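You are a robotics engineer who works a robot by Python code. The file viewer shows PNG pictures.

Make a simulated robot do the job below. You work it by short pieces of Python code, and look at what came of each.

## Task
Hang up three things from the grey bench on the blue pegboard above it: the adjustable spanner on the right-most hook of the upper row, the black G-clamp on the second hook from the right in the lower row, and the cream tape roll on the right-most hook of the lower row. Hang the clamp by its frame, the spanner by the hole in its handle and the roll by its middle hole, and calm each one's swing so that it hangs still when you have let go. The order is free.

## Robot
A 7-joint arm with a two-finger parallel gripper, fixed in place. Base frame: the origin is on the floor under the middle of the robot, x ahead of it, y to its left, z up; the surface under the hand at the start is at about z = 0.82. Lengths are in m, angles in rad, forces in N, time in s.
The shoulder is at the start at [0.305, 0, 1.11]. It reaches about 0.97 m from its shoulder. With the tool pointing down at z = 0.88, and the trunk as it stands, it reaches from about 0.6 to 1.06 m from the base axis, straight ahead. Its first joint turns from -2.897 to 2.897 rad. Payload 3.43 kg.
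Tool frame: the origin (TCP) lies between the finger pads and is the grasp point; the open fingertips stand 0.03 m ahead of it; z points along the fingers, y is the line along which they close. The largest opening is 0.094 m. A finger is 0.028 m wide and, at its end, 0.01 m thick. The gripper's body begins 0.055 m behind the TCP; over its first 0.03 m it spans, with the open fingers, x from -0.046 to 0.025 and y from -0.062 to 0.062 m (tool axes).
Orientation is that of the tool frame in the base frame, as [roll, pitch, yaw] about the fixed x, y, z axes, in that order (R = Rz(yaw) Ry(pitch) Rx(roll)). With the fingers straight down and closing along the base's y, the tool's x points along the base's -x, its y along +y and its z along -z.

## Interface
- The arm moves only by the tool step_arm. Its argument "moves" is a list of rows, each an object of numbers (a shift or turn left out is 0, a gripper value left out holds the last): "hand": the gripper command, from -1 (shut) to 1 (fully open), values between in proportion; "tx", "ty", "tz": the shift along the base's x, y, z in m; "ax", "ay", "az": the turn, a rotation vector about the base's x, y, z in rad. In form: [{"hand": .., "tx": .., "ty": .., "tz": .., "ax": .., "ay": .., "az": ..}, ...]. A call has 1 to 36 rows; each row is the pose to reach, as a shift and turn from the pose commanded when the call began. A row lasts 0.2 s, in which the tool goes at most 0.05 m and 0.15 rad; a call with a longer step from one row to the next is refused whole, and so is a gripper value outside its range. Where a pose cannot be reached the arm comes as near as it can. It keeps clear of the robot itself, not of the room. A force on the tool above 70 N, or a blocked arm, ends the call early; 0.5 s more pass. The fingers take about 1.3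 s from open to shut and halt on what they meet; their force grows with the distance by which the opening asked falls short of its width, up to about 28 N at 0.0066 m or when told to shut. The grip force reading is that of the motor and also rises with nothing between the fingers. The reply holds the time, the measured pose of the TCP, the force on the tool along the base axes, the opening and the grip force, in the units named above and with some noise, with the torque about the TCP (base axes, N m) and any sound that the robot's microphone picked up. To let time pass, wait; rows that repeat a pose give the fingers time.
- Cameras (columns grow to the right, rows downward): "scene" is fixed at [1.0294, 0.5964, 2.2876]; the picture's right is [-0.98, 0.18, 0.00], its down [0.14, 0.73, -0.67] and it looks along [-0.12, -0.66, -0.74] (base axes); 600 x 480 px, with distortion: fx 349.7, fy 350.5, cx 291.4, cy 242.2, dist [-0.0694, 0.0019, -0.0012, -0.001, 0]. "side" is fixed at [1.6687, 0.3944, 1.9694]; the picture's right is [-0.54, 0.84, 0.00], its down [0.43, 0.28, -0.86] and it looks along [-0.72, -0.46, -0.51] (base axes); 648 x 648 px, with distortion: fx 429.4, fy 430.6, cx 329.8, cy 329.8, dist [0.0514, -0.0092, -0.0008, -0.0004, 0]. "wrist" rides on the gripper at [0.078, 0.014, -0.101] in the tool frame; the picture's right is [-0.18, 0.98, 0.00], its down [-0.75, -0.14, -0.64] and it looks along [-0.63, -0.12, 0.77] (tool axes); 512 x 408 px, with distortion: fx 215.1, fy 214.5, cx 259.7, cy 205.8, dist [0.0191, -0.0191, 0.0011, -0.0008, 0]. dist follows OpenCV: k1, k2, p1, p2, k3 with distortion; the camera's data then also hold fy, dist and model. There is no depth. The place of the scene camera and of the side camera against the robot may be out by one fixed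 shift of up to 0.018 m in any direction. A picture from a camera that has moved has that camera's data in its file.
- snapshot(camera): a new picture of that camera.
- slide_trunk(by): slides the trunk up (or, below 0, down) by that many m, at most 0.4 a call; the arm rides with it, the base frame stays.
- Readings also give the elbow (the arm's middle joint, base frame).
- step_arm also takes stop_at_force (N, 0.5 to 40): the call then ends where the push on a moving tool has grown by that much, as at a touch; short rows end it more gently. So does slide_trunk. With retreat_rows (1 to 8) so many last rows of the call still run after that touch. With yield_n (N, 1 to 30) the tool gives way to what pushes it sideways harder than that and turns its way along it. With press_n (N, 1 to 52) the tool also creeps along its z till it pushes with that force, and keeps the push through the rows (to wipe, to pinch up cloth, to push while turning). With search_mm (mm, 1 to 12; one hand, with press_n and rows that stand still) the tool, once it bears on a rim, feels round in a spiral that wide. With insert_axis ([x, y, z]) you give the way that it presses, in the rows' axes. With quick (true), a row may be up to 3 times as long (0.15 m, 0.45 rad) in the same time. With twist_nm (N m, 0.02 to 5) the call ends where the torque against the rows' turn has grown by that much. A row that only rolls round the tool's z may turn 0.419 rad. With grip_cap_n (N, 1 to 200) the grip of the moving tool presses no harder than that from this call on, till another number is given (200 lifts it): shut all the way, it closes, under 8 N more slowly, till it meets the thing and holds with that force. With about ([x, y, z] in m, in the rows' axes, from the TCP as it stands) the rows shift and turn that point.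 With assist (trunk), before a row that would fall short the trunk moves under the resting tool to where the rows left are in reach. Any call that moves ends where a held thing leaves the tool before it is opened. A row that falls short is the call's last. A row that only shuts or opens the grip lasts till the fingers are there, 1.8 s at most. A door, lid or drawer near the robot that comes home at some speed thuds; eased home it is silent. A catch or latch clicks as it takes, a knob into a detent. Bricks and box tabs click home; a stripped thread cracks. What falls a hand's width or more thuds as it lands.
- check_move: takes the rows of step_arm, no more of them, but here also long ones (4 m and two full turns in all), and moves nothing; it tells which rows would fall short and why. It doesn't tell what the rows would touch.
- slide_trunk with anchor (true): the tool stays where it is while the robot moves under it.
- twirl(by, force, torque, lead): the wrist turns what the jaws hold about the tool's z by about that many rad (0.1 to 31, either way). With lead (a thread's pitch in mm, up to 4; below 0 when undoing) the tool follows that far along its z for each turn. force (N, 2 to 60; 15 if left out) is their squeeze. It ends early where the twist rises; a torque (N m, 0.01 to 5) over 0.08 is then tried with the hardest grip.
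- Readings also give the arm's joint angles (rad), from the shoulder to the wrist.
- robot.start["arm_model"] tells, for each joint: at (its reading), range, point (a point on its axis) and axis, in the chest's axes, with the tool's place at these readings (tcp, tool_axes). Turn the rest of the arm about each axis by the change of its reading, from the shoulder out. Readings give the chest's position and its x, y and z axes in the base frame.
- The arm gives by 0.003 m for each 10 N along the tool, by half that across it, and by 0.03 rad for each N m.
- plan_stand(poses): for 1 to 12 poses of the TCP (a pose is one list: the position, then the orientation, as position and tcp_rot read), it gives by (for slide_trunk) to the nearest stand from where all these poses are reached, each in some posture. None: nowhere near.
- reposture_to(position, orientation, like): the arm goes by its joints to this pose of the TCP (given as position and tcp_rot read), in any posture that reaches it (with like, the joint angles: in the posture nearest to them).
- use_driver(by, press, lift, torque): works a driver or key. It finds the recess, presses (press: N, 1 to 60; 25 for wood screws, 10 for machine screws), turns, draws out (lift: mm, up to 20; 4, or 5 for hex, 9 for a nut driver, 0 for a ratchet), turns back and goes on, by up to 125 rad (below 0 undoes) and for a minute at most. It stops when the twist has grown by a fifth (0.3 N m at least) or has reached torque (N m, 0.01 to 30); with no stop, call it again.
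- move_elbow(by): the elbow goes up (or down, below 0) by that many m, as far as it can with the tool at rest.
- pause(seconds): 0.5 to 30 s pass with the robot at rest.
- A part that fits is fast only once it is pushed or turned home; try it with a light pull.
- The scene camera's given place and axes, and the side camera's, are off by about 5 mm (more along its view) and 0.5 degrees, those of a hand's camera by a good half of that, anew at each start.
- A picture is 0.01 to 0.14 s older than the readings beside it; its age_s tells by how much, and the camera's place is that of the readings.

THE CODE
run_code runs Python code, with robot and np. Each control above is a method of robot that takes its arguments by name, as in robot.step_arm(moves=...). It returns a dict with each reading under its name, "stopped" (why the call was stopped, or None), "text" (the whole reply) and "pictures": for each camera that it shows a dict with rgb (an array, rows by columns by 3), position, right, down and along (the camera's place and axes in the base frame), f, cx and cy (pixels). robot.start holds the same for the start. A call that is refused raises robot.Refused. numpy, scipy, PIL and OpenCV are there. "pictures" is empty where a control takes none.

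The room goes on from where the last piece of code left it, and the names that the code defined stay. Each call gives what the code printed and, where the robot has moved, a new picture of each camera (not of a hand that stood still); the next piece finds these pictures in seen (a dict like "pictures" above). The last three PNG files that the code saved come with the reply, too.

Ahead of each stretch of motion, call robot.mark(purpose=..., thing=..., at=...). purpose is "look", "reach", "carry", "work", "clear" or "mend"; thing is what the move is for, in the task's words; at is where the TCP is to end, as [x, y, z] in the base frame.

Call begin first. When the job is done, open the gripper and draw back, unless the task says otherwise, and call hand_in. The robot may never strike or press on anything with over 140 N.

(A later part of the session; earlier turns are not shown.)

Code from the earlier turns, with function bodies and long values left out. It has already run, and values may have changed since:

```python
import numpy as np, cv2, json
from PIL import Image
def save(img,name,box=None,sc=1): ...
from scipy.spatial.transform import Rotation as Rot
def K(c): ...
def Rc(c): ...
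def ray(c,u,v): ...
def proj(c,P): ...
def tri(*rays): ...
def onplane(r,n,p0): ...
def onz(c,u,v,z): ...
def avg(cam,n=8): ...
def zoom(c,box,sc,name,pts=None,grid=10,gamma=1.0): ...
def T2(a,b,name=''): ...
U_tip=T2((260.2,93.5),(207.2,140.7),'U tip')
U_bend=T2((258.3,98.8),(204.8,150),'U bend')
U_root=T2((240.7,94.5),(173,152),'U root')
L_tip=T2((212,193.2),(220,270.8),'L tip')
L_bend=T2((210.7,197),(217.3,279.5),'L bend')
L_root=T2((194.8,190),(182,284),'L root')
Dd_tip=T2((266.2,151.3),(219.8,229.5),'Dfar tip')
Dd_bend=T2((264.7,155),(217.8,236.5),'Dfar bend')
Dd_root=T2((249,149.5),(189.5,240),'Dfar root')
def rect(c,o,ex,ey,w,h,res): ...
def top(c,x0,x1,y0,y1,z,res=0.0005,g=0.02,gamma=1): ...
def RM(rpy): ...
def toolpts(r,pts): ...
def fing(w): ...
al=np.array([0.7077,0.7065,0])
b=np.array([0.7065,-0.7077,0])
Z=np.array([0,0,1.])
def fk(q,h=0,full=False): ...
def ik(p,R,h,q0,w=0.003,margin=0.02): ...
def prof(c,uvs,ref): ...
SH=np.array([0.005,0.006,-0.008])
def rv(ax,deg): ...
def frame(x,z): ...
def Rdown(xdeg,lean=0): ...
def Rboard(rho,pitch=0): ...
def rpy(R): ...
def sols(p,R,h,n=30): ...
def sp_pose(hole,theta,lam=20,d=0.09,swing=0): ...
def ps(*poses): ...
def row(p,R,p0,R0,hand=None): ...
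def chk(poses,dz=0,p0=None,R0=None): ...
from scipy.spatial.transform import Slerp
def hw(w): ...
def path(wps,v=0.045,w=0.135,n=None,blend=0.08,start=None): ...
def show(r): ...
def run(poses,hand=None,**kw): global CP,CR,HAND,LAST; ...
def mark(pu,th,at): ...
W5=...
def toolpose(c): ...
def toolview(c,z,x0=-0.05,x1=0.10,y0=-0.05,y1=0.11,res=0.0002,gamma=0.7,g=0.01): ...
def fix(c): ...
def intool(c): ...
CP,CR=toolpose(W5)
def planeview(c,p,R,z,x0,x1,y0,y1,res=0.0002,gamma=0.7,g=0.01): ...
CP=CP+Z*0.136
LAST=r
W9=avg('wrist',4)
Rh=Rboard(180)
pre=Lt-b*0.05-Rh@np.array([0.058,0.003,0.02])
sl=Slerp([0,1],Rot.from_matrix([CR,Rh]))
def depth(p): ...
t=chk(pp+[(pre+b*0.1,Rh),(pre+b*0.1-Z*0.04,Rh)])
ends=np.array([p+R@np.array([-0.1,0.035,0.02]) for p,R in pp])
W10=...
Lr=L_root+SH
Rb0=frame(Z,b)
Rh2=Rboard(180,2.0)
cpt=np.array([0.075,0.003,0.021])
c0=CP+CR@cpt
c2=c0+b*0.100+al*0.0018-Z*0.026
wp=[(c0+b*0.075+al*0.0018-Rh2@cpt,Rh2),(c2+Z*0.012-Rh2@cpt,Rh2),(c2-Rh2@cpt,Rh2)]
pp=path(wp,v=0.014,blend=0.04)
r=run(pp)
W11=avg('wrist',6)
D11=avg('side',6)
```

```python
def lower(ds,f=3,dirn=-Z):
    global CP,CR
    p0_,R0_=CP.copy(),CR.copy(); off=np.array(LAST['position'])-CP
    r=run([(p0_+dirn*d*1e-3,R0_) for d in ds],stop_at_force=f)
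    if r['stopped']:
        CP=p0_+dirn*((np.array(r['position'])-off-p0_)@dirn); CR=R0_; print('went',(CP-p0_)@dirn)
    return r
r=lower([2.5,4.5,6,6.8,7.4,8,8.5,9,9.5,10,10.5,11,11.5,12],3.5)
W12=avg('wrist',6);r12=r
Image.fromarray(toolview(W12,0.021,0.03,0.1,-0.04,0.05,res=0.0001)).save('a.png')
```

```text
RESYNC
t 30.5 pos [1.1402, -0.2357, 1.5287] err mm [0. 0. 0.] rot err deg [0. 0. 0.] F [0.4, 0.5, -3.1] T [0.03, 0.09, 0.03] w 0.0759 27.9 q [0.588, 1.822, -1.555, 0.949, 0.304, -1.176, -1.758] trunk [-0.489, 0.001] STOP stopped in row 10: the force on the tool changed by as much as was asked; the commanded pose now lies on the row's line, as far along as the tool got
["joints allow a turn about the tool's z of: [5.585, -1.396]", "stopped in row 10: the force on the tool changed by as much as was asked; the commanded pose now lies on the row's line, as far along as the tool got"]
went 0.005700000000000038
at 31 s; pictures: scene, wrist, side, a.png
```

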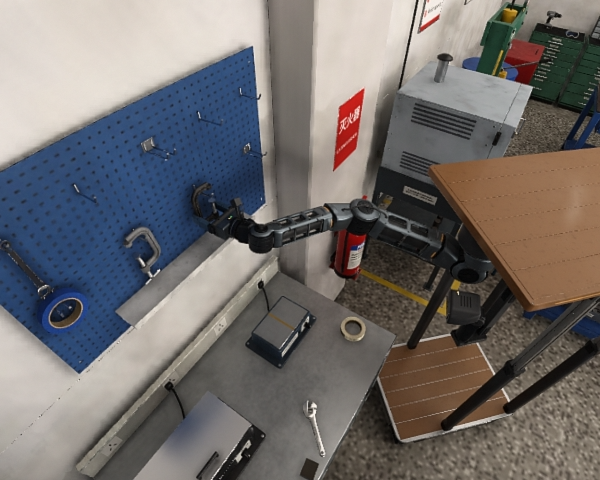

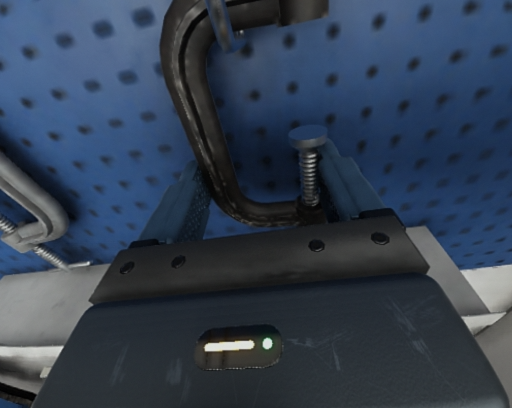

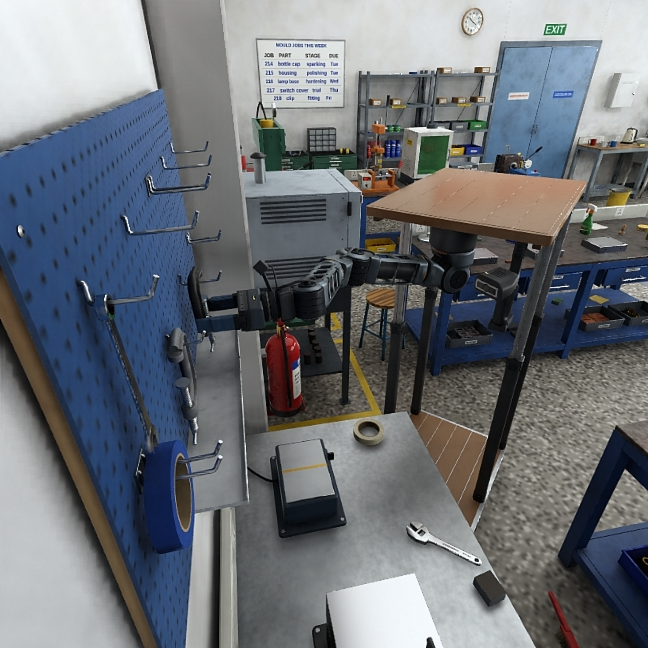

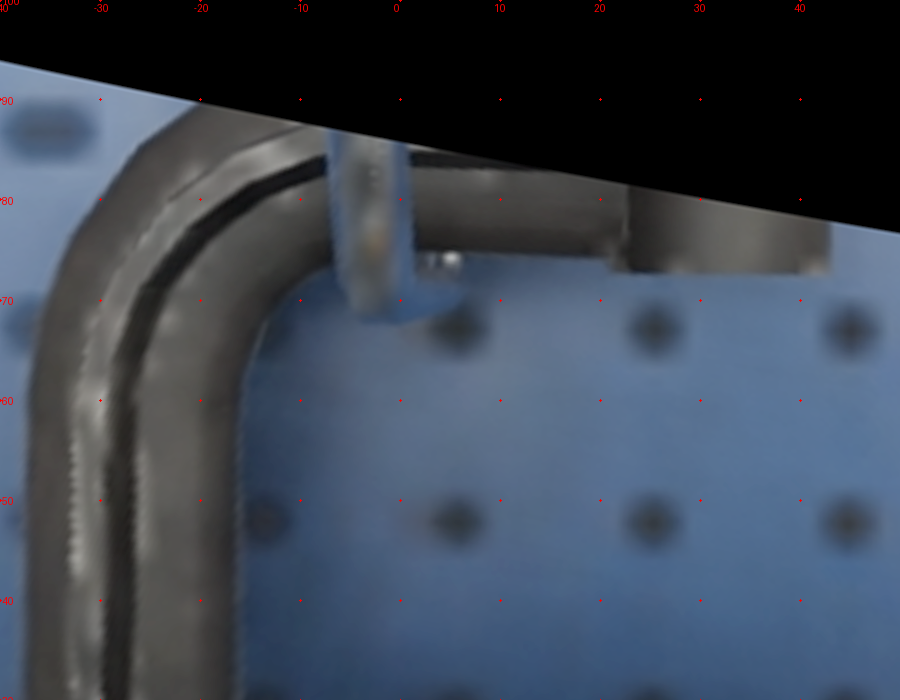

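```python
mark('clear','black G-clamp',CP-b*0.12)
P_=CP-Z*0.0004
r=run([(P_,CR)]*6,hand=[hw(0.075)]+[hw(0.0785)]*5)
import time
def watch(cam,n=5,dt=0.15):
    out=[]
    for i in range(n):
        x=robot.snapshot(camera=cam);out.append(x['pictures'][cam]);time.sleep(dt)
    return out
ws=watch('wrist',4)
Image.fromarray(np.hstack([toolview(W,0.021,-0.05,0.09,-0.05,0.05,res=0.00025) for W in ws])).save('a.png')
```

```text
t 31.9 pos [1.1406, -0.2362, 1.5286] err mm [ 0.1  0.1 -0.3] rot err deg [ 0.1  -0.21 -0.07] F [0.6, -0.1, 1.0] T [0.03, 0.0, -0.01] w 0.0788 0.1 q [0.588, 1.82, -1.555, 0.946, 0.298, -1.175, -1.751] trunk [-0.489, 0.001] STOP None
['mean force: [0.08, -0.28, -0.07]', "joints allow a turn about the tool's z of: [5.585, -1.396]"]
at 32 s; pictures: scene, wrist, side, a.png
```

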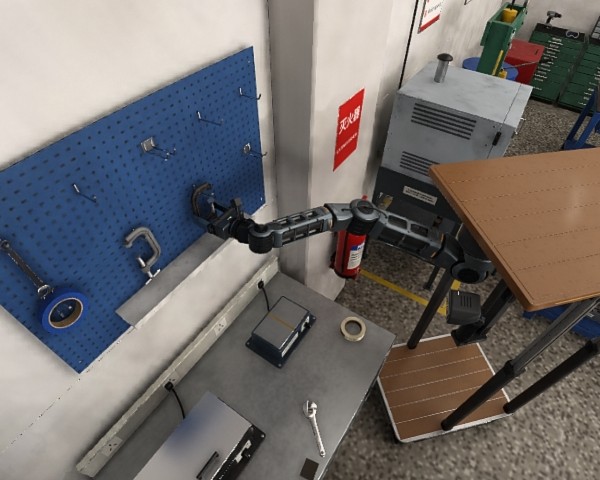

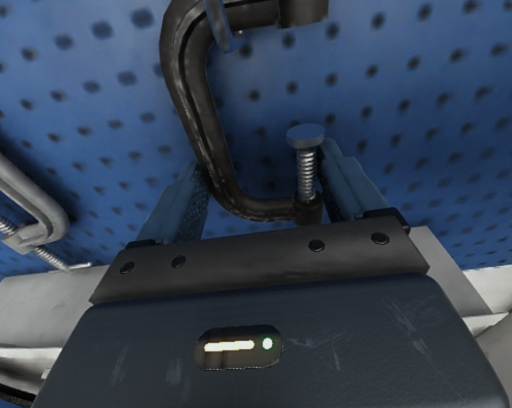

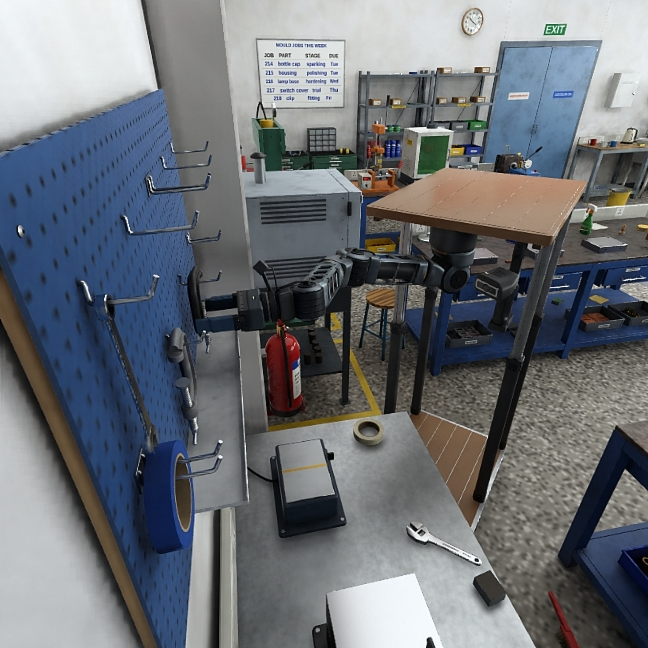

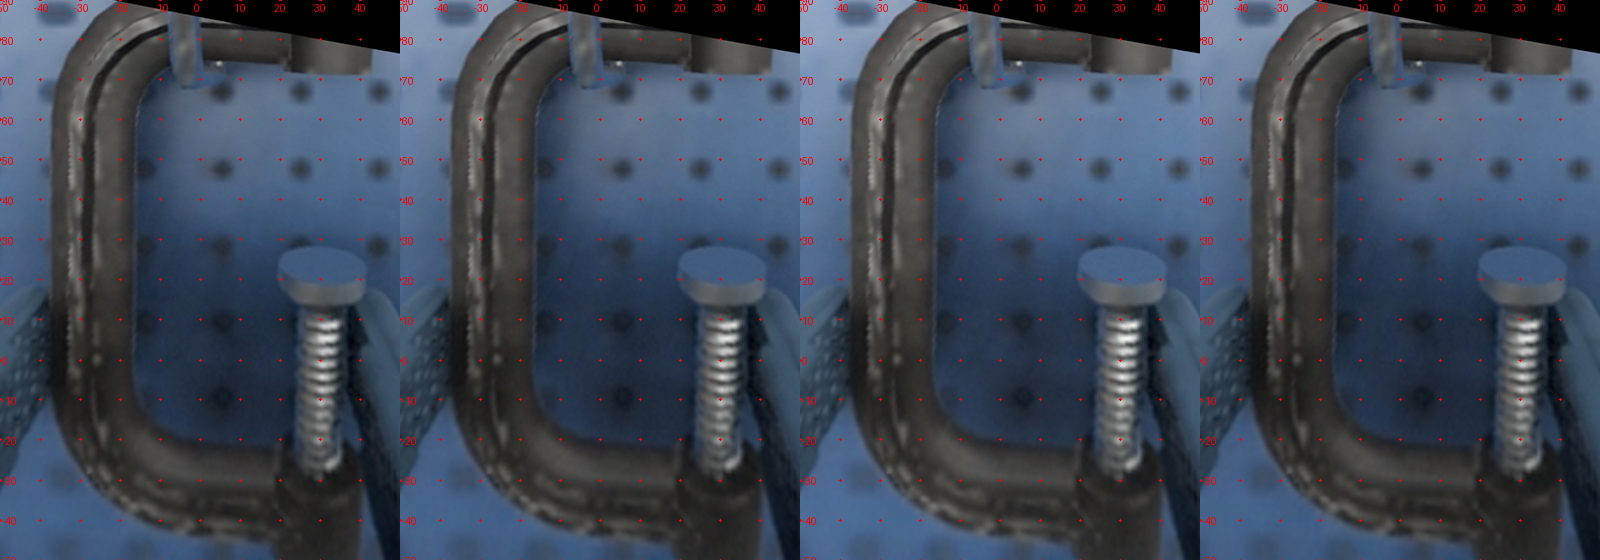

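```python
hs=[hw(w) for w in (0.082,0.082,0.082,0.0852,0.0852,0.0852,0.0884,0.0884,0.094)]
r=run([(CP,CR)]*len(hs),hand=hs)
ws=watch('wrist',4,0.1)
Image.fromarray(np.hstack([toolview(W,0.021,-0.05,0.09,-0.055,0.055,res=0.00028) for W in ws])).save('a.png')
def track(ws,box):
    x0,y0,x1,y1=box;g_=[cv2.cvtColor(w['rgb'],cv2.COLOR_RGB2GRAY).astype(np.float32) for w in ws];out=[]
    for im in g_:
        M=np.array([[1,0,x0],[0,1,y0]],np.float32)
        try: _,M=cv2.findTransformECC(g_[0][y0:y1,x0:x1],im,M,cv2.MOTION_TRANSLATION,(3,50,1e-5),None,3);out.append(M[:,2]-[x0,y0])
        except Exception: out.append([np.nan,np.nan])
    return np.round(out,2).tolist()
print(track(ws,(290,150,318,215)))
```

```text
t 34.1 pos [1.1406, -0.2353, 1.5284] err mm [ 0.1  1.  -0.5] rot err deg [ 0.24  0.07 -0.24] F [-0.8, 0.4, 0.8] T [0.01, 0.0, -0.01] w 0.0941 0.0 q [0.586, 1.82, -1.553, 0.946, 0.304, -1.176, -1.756] trunk [-0.489, 0.001] STOP None
['mean force: [-0.13, -0.18, -0.01]', "joints allow a turn about the tool's z of: [5.585, -1.396]"]
[[-0.0, 0.01], [0.01, 0.01], [0.01, 0.01], [-0.0, 0.01]]
at 34 s; pictures: scene, wrist, side, a.png
```

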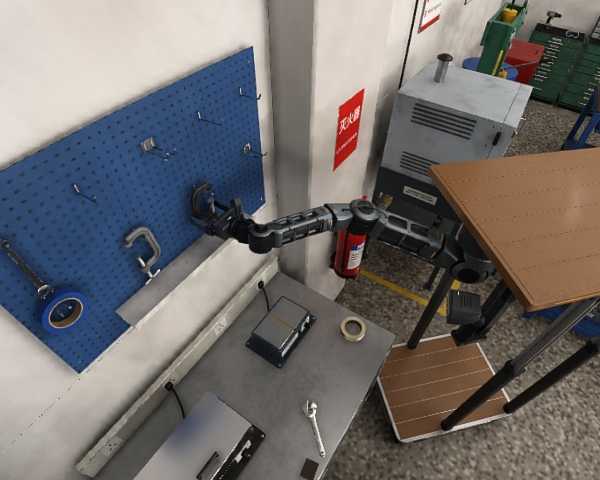

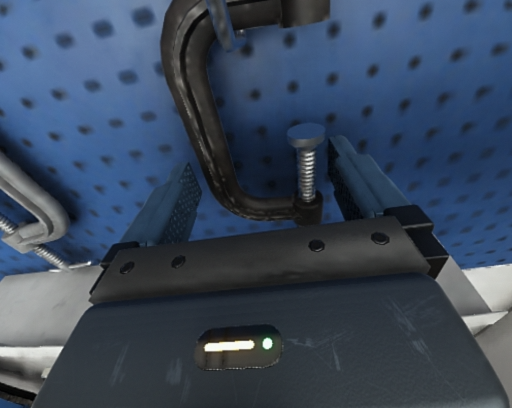

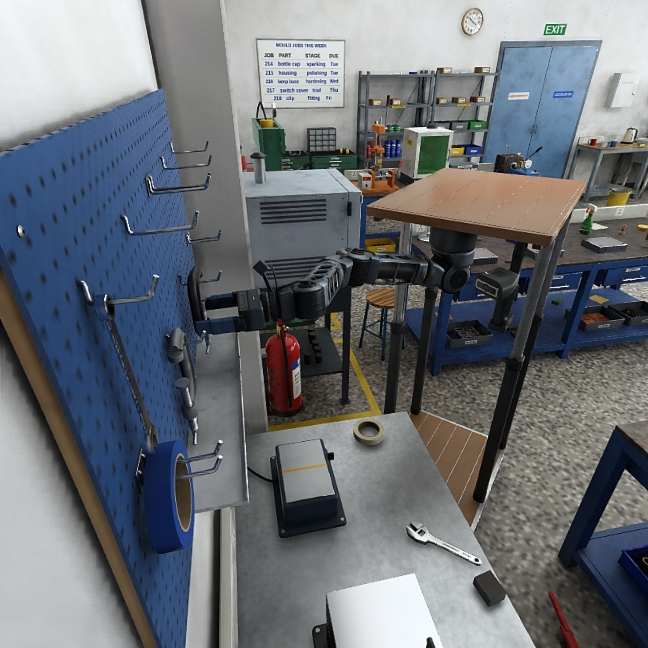

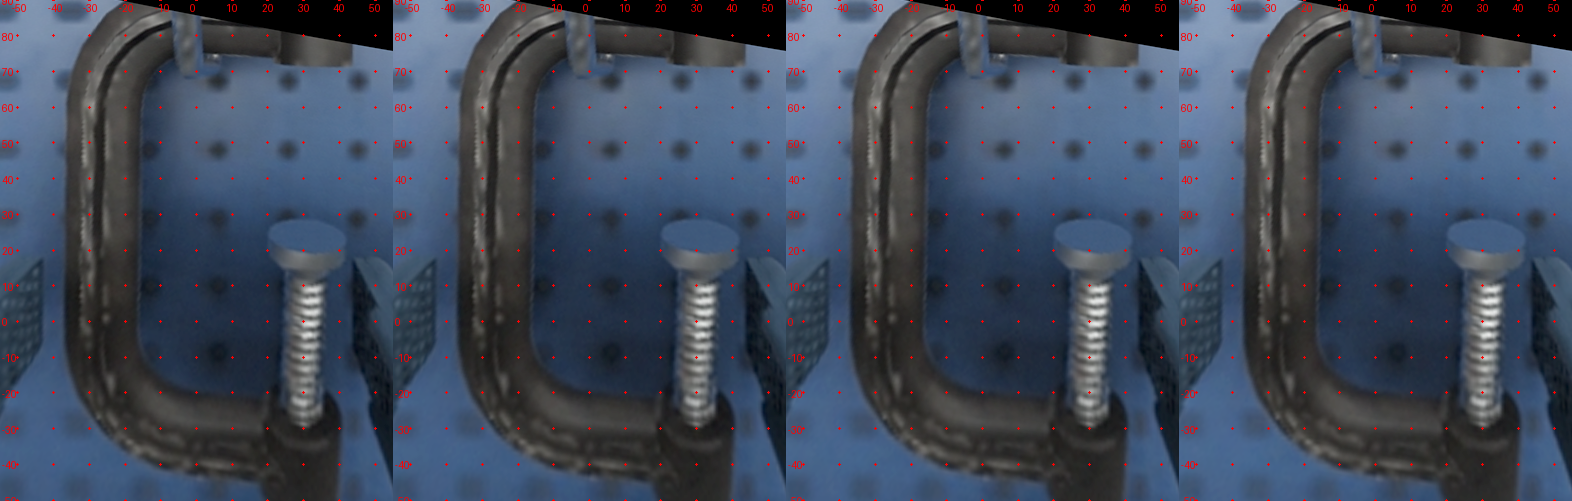

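```python
Image.fromarray(np.hstack([np.array(top(fix(W),0.54,0.70,-0.19,-0.03,0.844,0.0002,0.01)) for W in (W5,W9)])).save('a.png')
tc=np.array([0.617,-0.110,0.852]); Rt=Rdown(215); gt=tc+Rt[:,1]*0.0475
back=(CP-CR[:,2]*0.09,CR)
sl=Slerp([0,1],Rot.from_matrix([CR,Rt]))
pp=path([(back[0]-b*0.05,sl(0.03).as_matrix()),(np.array([0.88,-0.08,1.3]),sl(0.42).as_matrix()),(gt+Z*0.14+np.array([0.02,0,0]),Rt),(gt+Z*0.06,Rt)],start=back,blend=0.05)
print(len(pp),chk([back]+pp+[(gt,Rt)]))
```

```text
22 every row is in reach
at 34 s; pictures: scene, wrist, side, a.png
```

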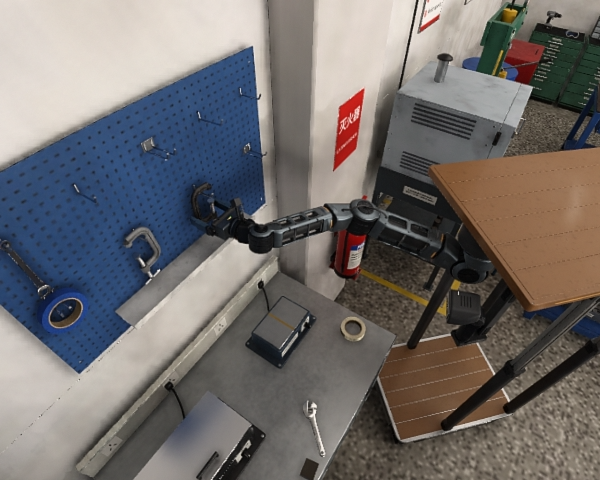

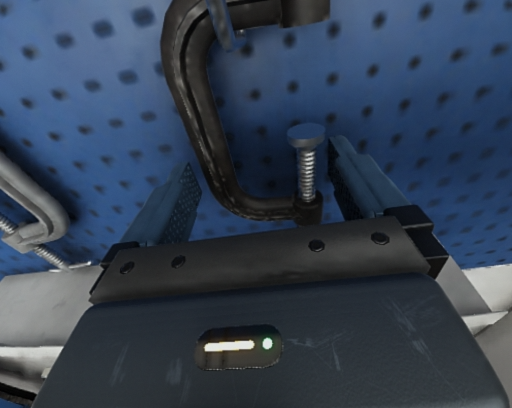

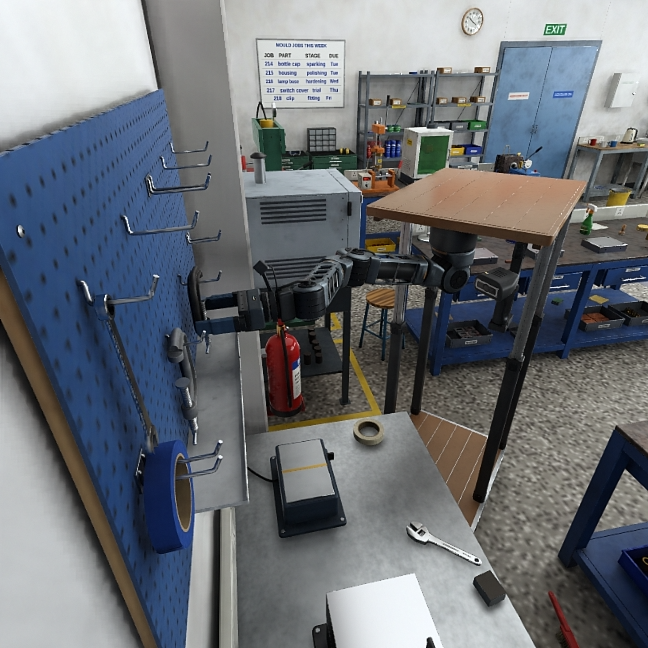

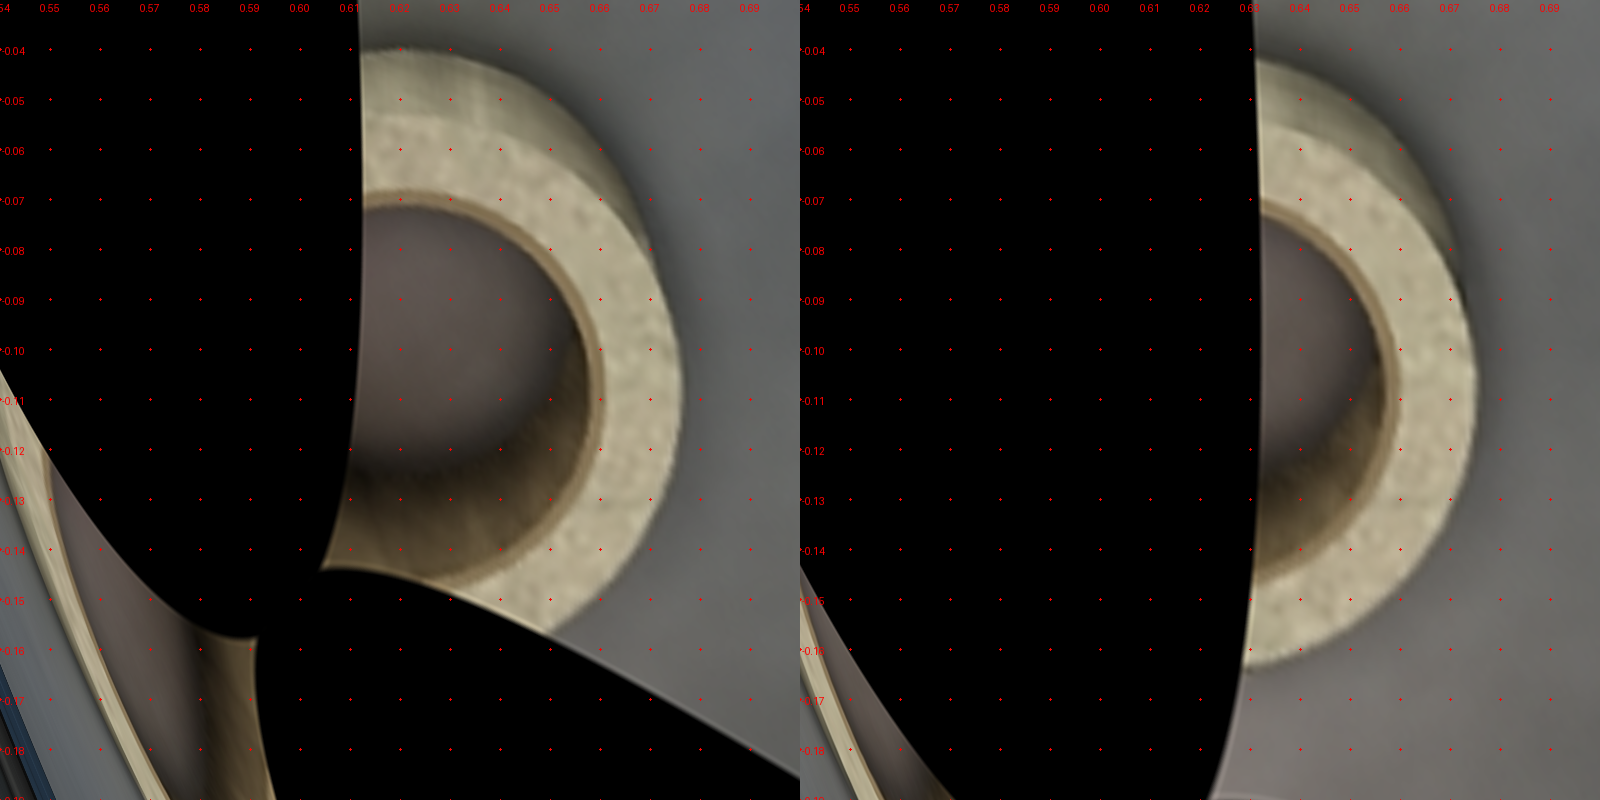

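```python
mark('clear','black G-clamp',back[0])
r=run(path([back],n=5)); W13=avg('wrist',4);r13=r
tc=np.array([0.6195,-0.109,0.853]); gt=tc+Rt[:,1]*0.047
mark('reach','cream tape roll',gt)
pp=path([(back[0]-b*0.05,sl(0.03).as_matrix()),(np.array([0.88,-0.08,1.3]),sl(0.42).as_matrix()),(gt+Z*0.14+np.array([0.02,0,0]),Rt),(gt+Z*0.045,Rt)],blend=0.05)
r=run(pp,hand=hw(0.046)); W14=avg('wrist',4);r14=r; print(toolpose(W14)[0]-CP)
Image.fromarray(planeview(fix(W14),gt,Rt,0.009,-0.08,0.08,-0.12,0.05)).save('a.png')
zoom(W13,(0,0,512,408),2,'b.png',grid=50)
```

```text
t 35.5 pos [1.0744, -0.1723, 1.5315] err mm [-2.6  0.3 -0.5] rot err deg [ 0.21  0.02 -0.13] F [0.2, -0.1, 0.5] T [0.0, 0.01, 0.0] w 0.0941 0.0 q [0.691, 1.854, -1.511, 1.333, 0.314, -1.459, -1.693] trunk [-0.489, 0.001] STOP None
["joints allow a turn about the tool's z of: [5.76, -1.047]"]
t 41.0 pos [0.5936, -0.0688, 0.8967] err mm [ 1.1  1.7 -1.3] rot err deg [0.04 0.1  0.21] F [-0.6, 0.4, 0.1] T [-0.03, 0.0, 0.03] w 0.0457 0.1 q [1.335, 1.267, -2.265, 2.25, 0.871, -1.278, 0.518] trunk [-0.489, 0.001] STOP None
["joints allow a turn about the tool's z of: [3.491, -3.84]"]
[ 0.0003  0.0009 -0.0012]
at 41 s; pictures: scene, wrist, side, a.png, b.png
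```

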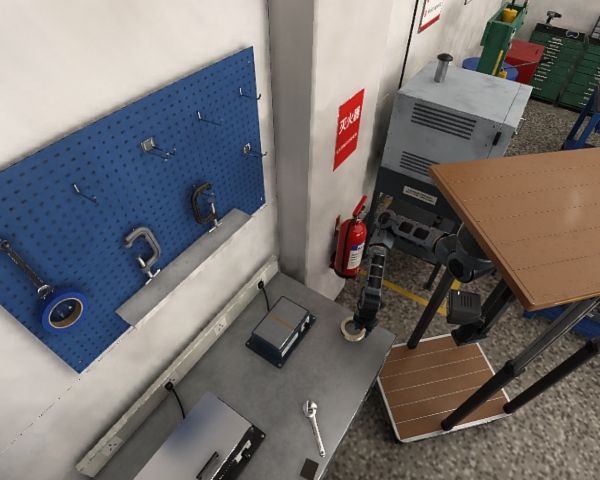

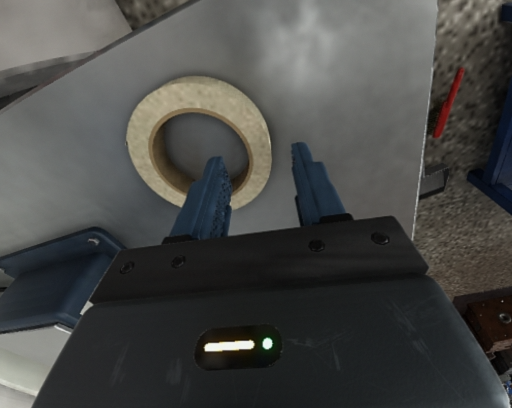

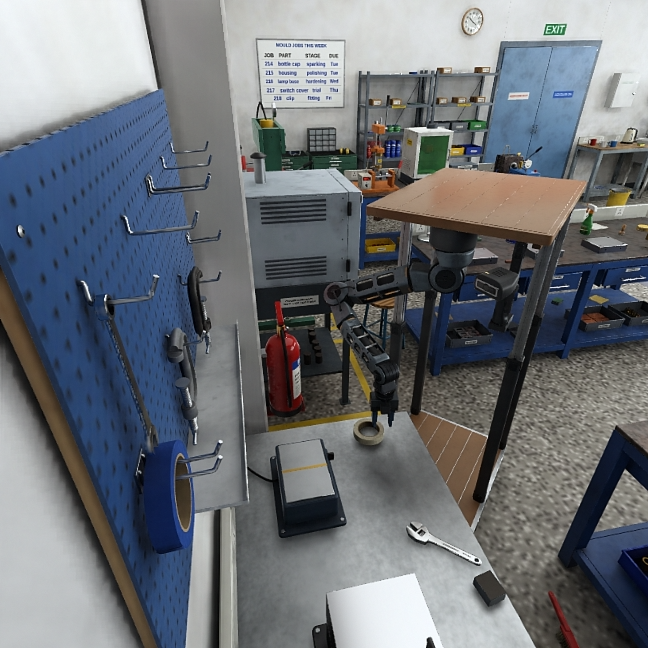

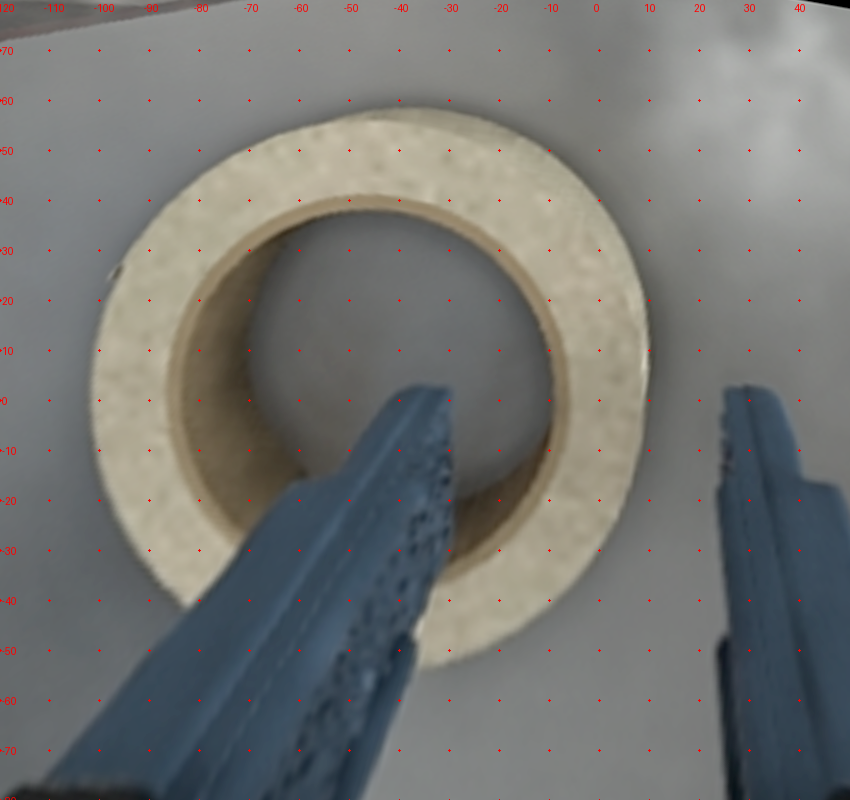

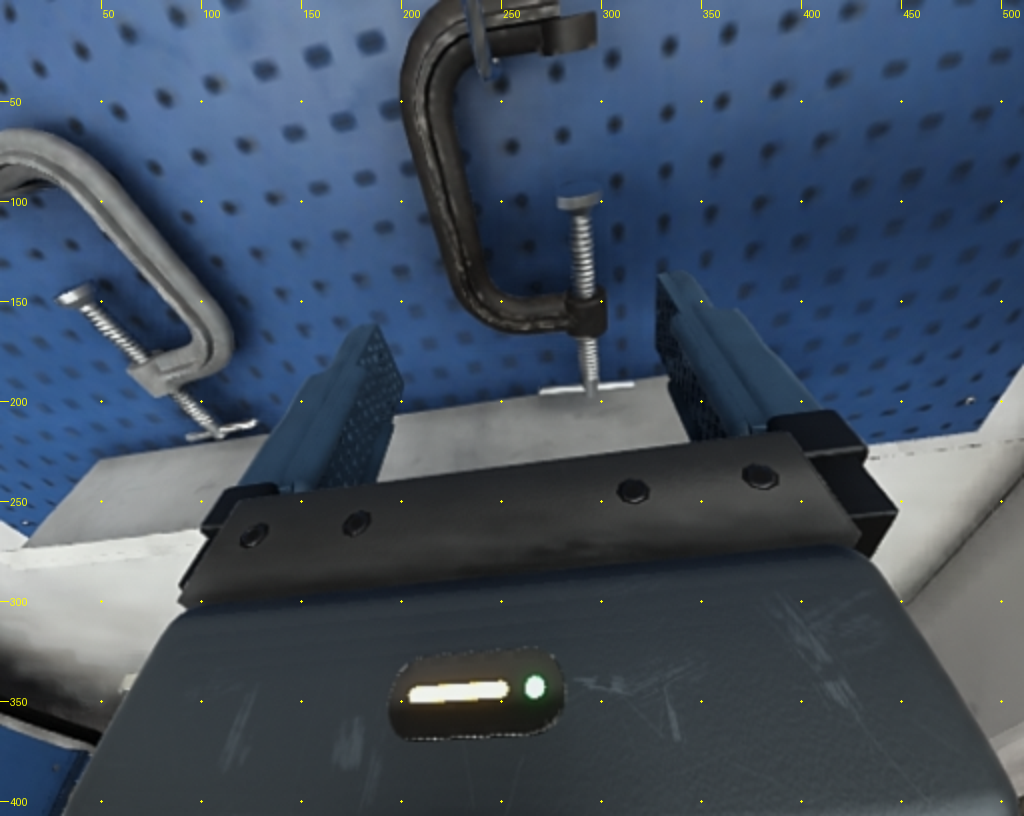

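```python
gt2=gt-Rt[:,1]*0.0015+Rt[:,0]*0.001; gt2[2]=0.854
r=run(path([(gt2,Rt)],n=5))
r=run([(CP,CR)],hand=-1); W15=avg('wrist',4);r15=r
tcp_=np.array([0,-0.0453,0.021])
SH=np.array([0.005,0.0065,-0.0095])
Dt=Dd_tip+SH+al*0.0135; Dr=Dd_root+SH+al*0.0135
Rh=Rboard(-75,2.0)
cpre=Dt-b*0.05-Z*0.017
pre=cpre-Rh@tcp_
sl=Slerp([0,1],Rot.from_matrix([CR,Rh]))
for via,f in (([0.76,-0.17,1.25],0.55),([0.8,-0.2,1.25],0.55),([0.82,-0.22,1.3],0.6),([0.85,-0.2,1.3],0.6)):
    pp=path([(CP+Z*0.08,CR),(np.array(via),sl(f).as_matrix()),(pre-b*0.04,Rh),(pre,Rh)],v=0.043,w=0.12,blend=0.04)
    print(via,len(pp),chk(pp+[(pre+b*0.11,Rh),(pre+b*0.11-Z*0.04,Rh)])[:200])
print(pre)
Image.fromarray(toolview(W15,0.009,-0.07,0.07,-0.11,0.03)).save('a.png')
```

```text
t 42.3 pos [0.5911, -0.0712, 0.8526] err mm [-1.5  1.1 -1.4] rot err deg [0.04 0.1  0.21] F [-0.8, -0.5, 0.4] T [-0.03, 0.02, 0.02] w 0.0457 0.0 q [1.337, 1.208, -2.328, 2.154, 0.808, -1.222, 0.489] trunk [-0.489, 0.001] STOP None
["joints allow a turn about the tool's z of: [3.491, -3.84]"]
t 43.5 pos [0.5905, -0.0722, 0.8523] err mm [-2.1  0.1 -1.7] rot err deg [0.07 0.26 0.21] F [-0.4, 0.1, -0.1] T [0.04, 0.02, 0.02] w 0.0196 27.7 q [1.337, 1.21, -2.328, 2.152, 0.813, -1.22, 0.485] trunk [-0.489, 0.001] STOP None
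['mean force: [0.21, 0.15, -0.1]', "joints allow a turn about the tool's z of: [3.491, -3.84]"]
[0.76, -0.17, 1.25] 23 every row is in reach
[0.8, -0.2, 1.25] 23 every row is in reach
[0.82, -0.22, 1.3] 23 every row is in reach
[0.85, -0.2, 1.3] 23 every row is in reach
[ 0.8986 -0.3365  1.5575]
at 44 s; pictures: scene, wrist, side, a.png
```

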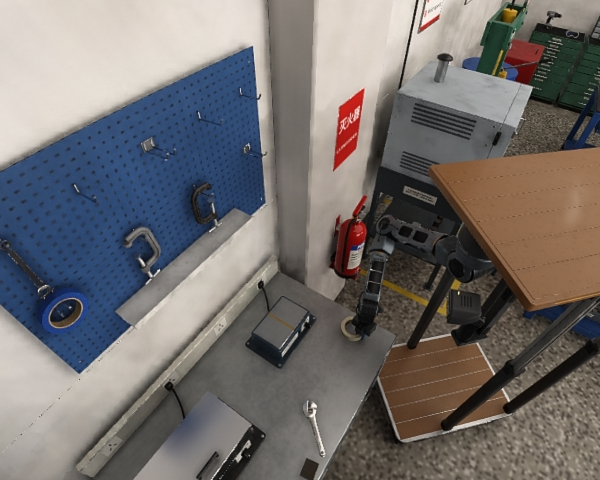

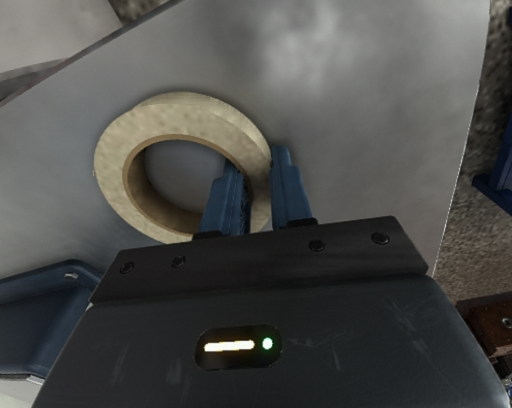

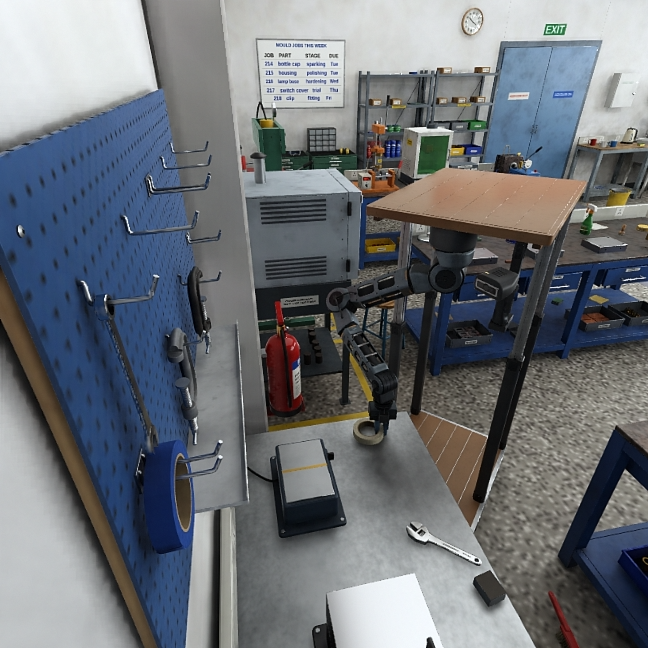

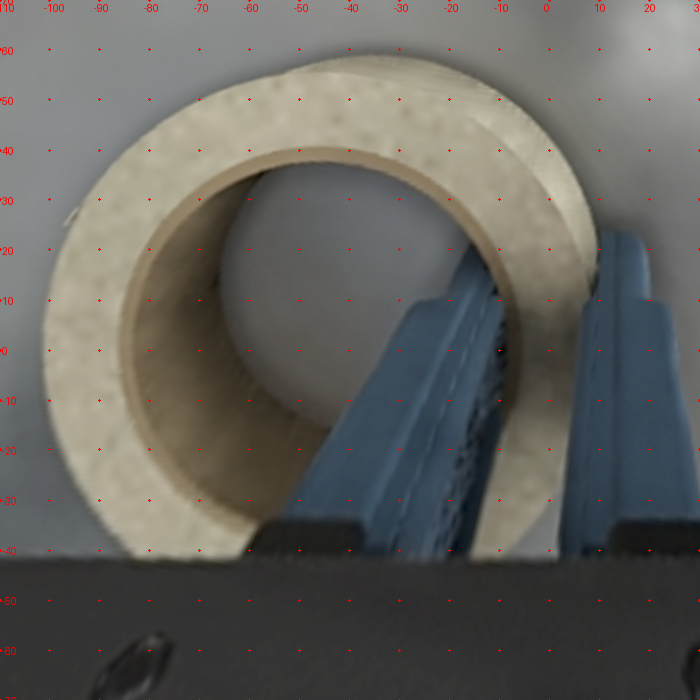

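```python
T2((516,128),(360,191),'oven corner')
mark('carry','cream tape roll',pre+b*0.11-Z*0.037)
pp=path([(CP+Z*0.08,CR),(np.array([0.78,-0.19,1.26]),sl(0.55).as_matrix()),(pre-b*0.04,Rh),(pre,Rh)],v=0.043,w=0.12,blend=0.04)
r=run(pp); W16=avg('wrist',6);S16=avg('scene',6);D16=avg('side',6);r16=r; print(toolpose(W16)[0]-CP)
hk=np.array([Dd_tip,Dd_bend,Dd_root])+SH; hk=np.r_[hk,hk+al*0.0254]
zoom(W16,(0,0,400,300),3.5,'a.png',proj(fix(W16),hk),grid=20,gamma=0.8)
zoom(D16,(160,190,330,320),7,'b.png',proj(D16,toolpts(r,fing(0.02))),gamma=0.7)
Image.fromarray(toolview(W16,0.009,-0.07,0.07,-0.11,0.03)).save('c.png')
```

```text
oven corner [-0.3586 -0.722   1.4279] [0.0033 0.0033]
t 49.3 pos [0.8985, -0.3358, 1.5557] err mm [-0.1  0.7 -1.8] rot err deg [-0.02  0.11 -0.08] F [1.0, -0.2, -1.4] T [0.03, -0.02, 0.0] w 0.0193 27.9 q [1.306, 1.866, -1.323, 1.848, 0.419, -1.4, 0.106] trunk [-0.489, 0.001] STOP None
["joints allow a turn about the tool's z of: [5.411, -0.175]"]
[ 0.      0.0028 -0.0009]
at 49 s; pictures: scene, wrist, side, a.png, b.png, c.png
```

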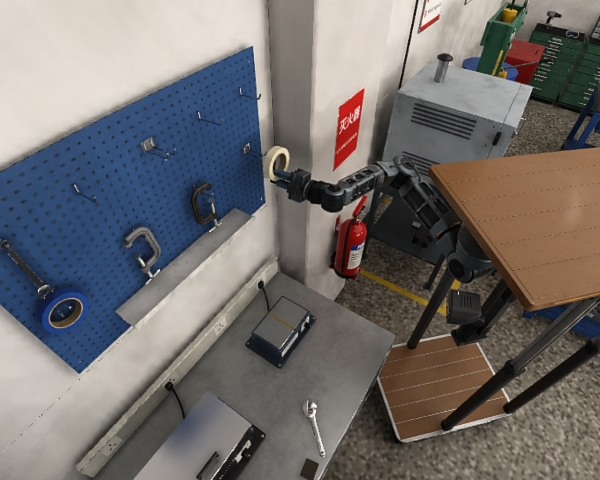

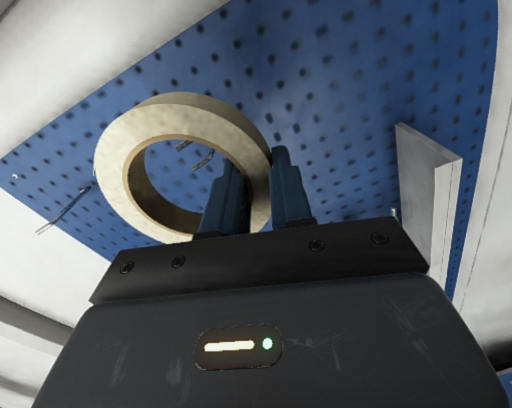

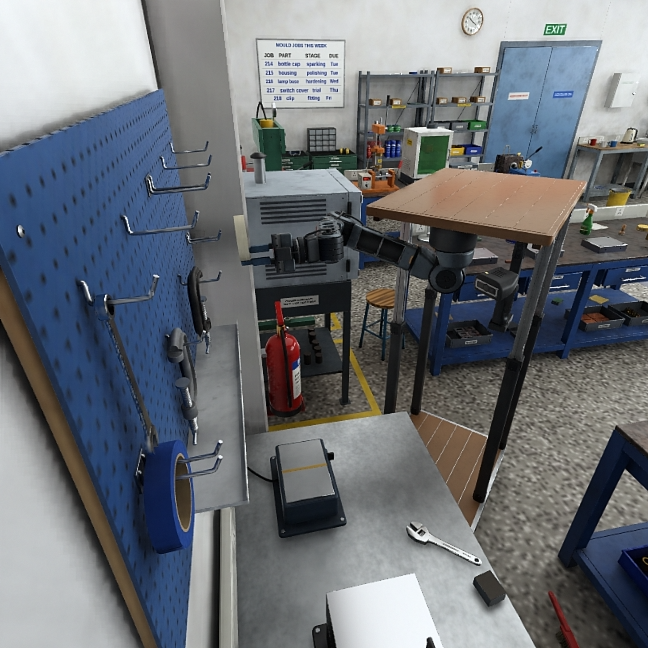

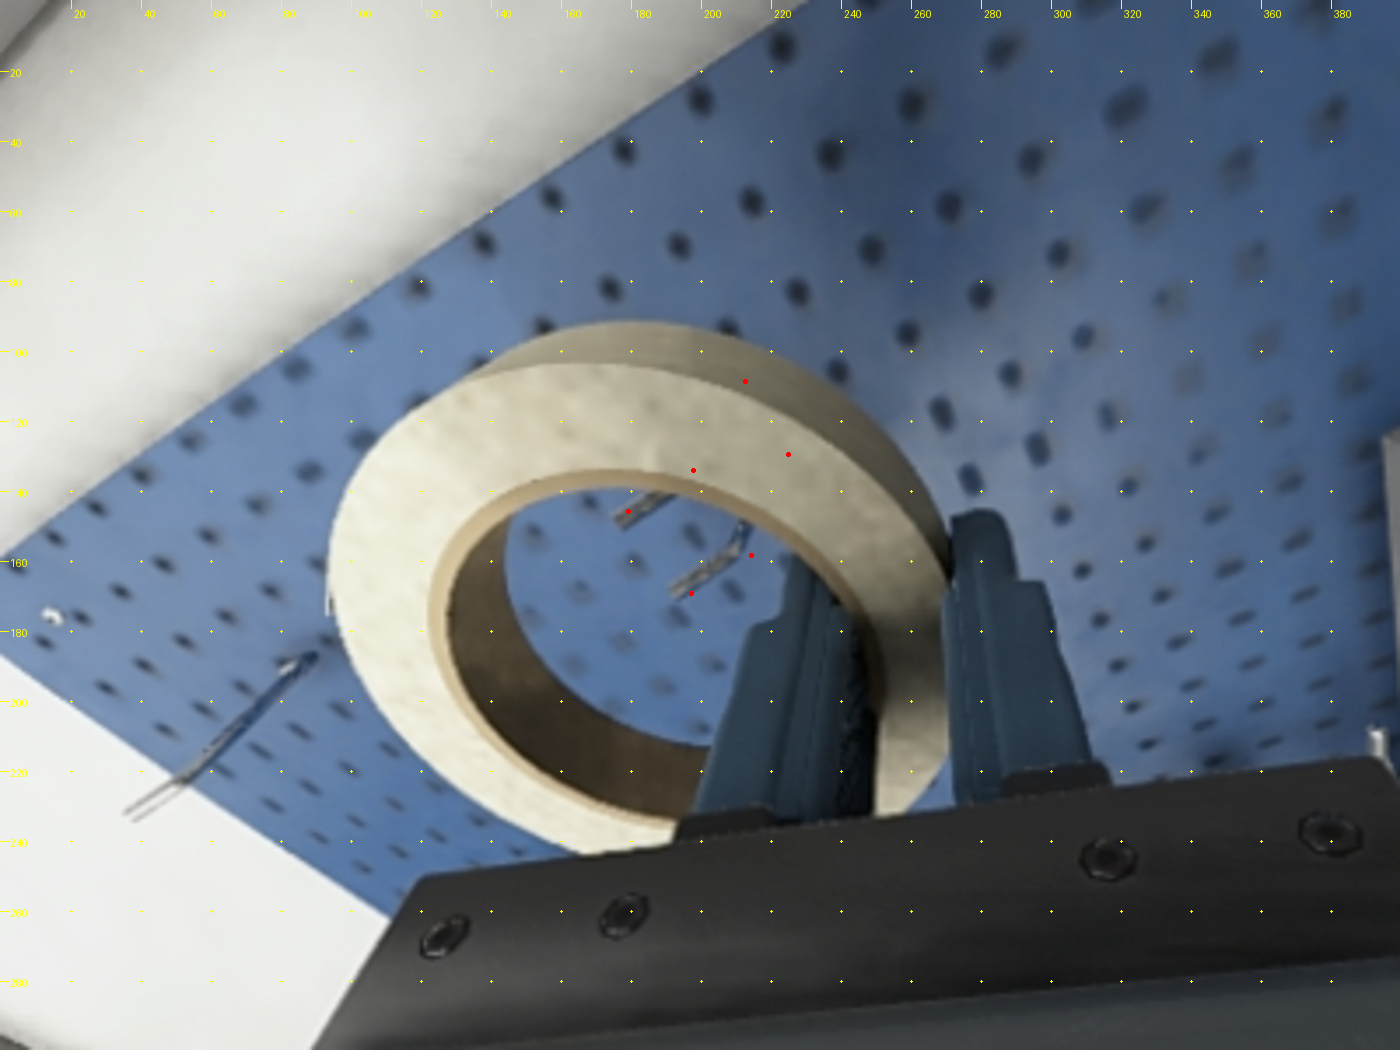

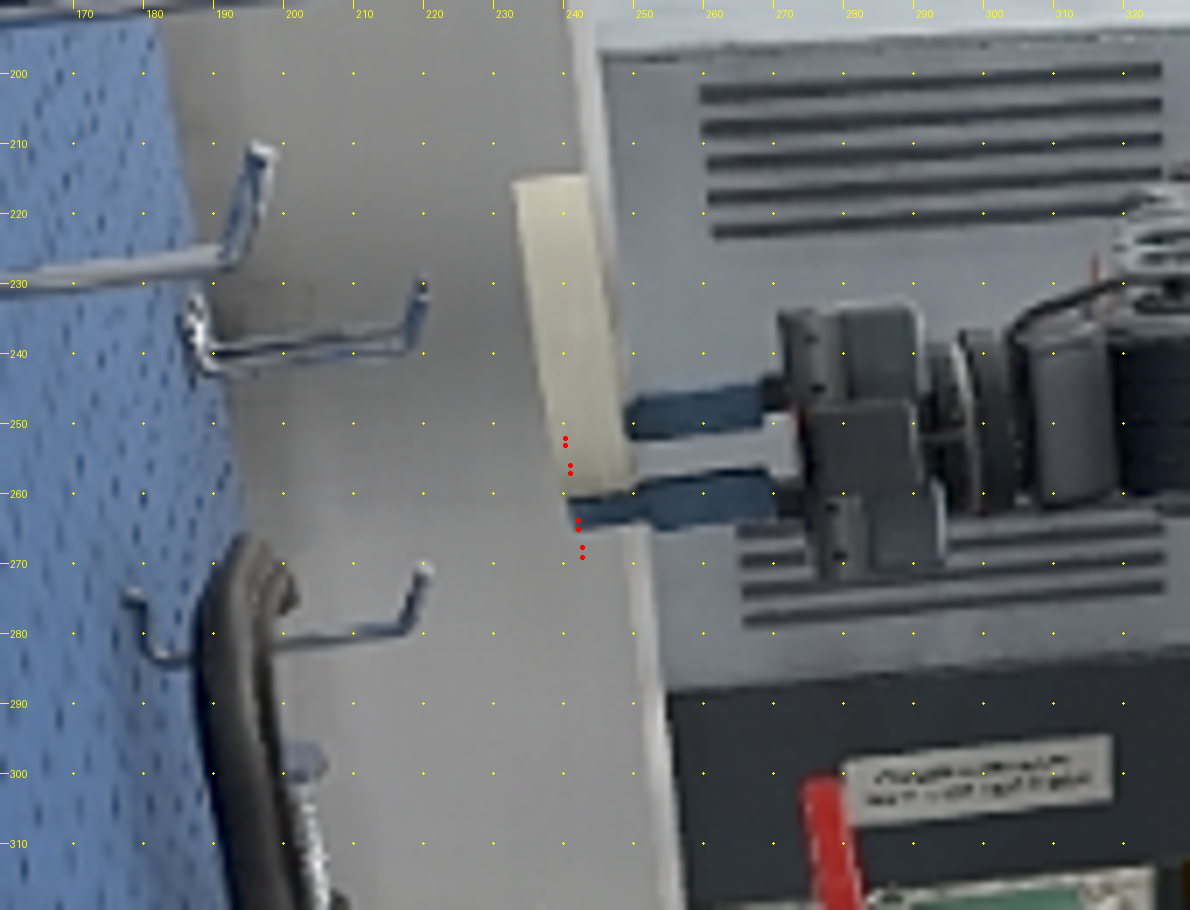

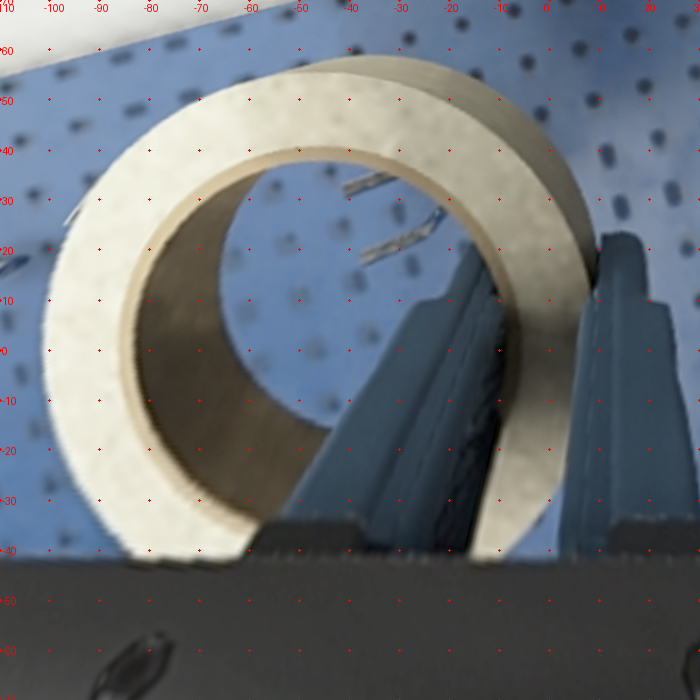

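```python
def bf(P): # board coords: left(al), into(b), up
    P=np.array(P);return np.array([P@al,P@b,P[2]])
F16=fix(W16)
for nm,uv,ref in (('far tip',(176.2,148.3),Dd_tip),('near tip',(191.8,168.6),Dd_tip),('near bend',(209.5,156.7),Dd_bend),('U tip',(36.5,232.7),U_tip),('U bend',(52.5,222),U_bend),('U root',(88.5,187),U_root)):
    P=onplane(ray(F16,*uv),b,ref+SH); print(nm,bf(P),bf(ref+SH))
p_,R_=toolpose(W16); print('roll centre',bf(p_+R_@tcp_),bf(CP+CR@tcp_))
Image.fromarray(planeview(F16,Dr,Rb0,0.005,-0.2,0.34,-0.2,0.1,res=0.0004,g=0.025)).save('a.png')
```

```text
far tip [0.3737 0.9455 1.6211] [0.373  0.9455 1.6175]
near tip [0.3957 0.9455 1.6214] [0.373  0.9455 1.6175]
near bend [0.3955 0.9528 1.6032] [0.3732 0.9528 1.6002]
U tip [0.3839 0.945  1.8241] [0.3853 0.945  1.8216]
U bend [0.3839 0.9532 1.805 ] [0.3857 0.9532 1.8031]
U root [0.3836 1.0212 1.8023] [0.3869 1.0212 1.8   ]
roll centre [0.3885 0.8937 1.5995] [0.3865 0.8955 1.6005]
at 49 s; pictures: a.png
```

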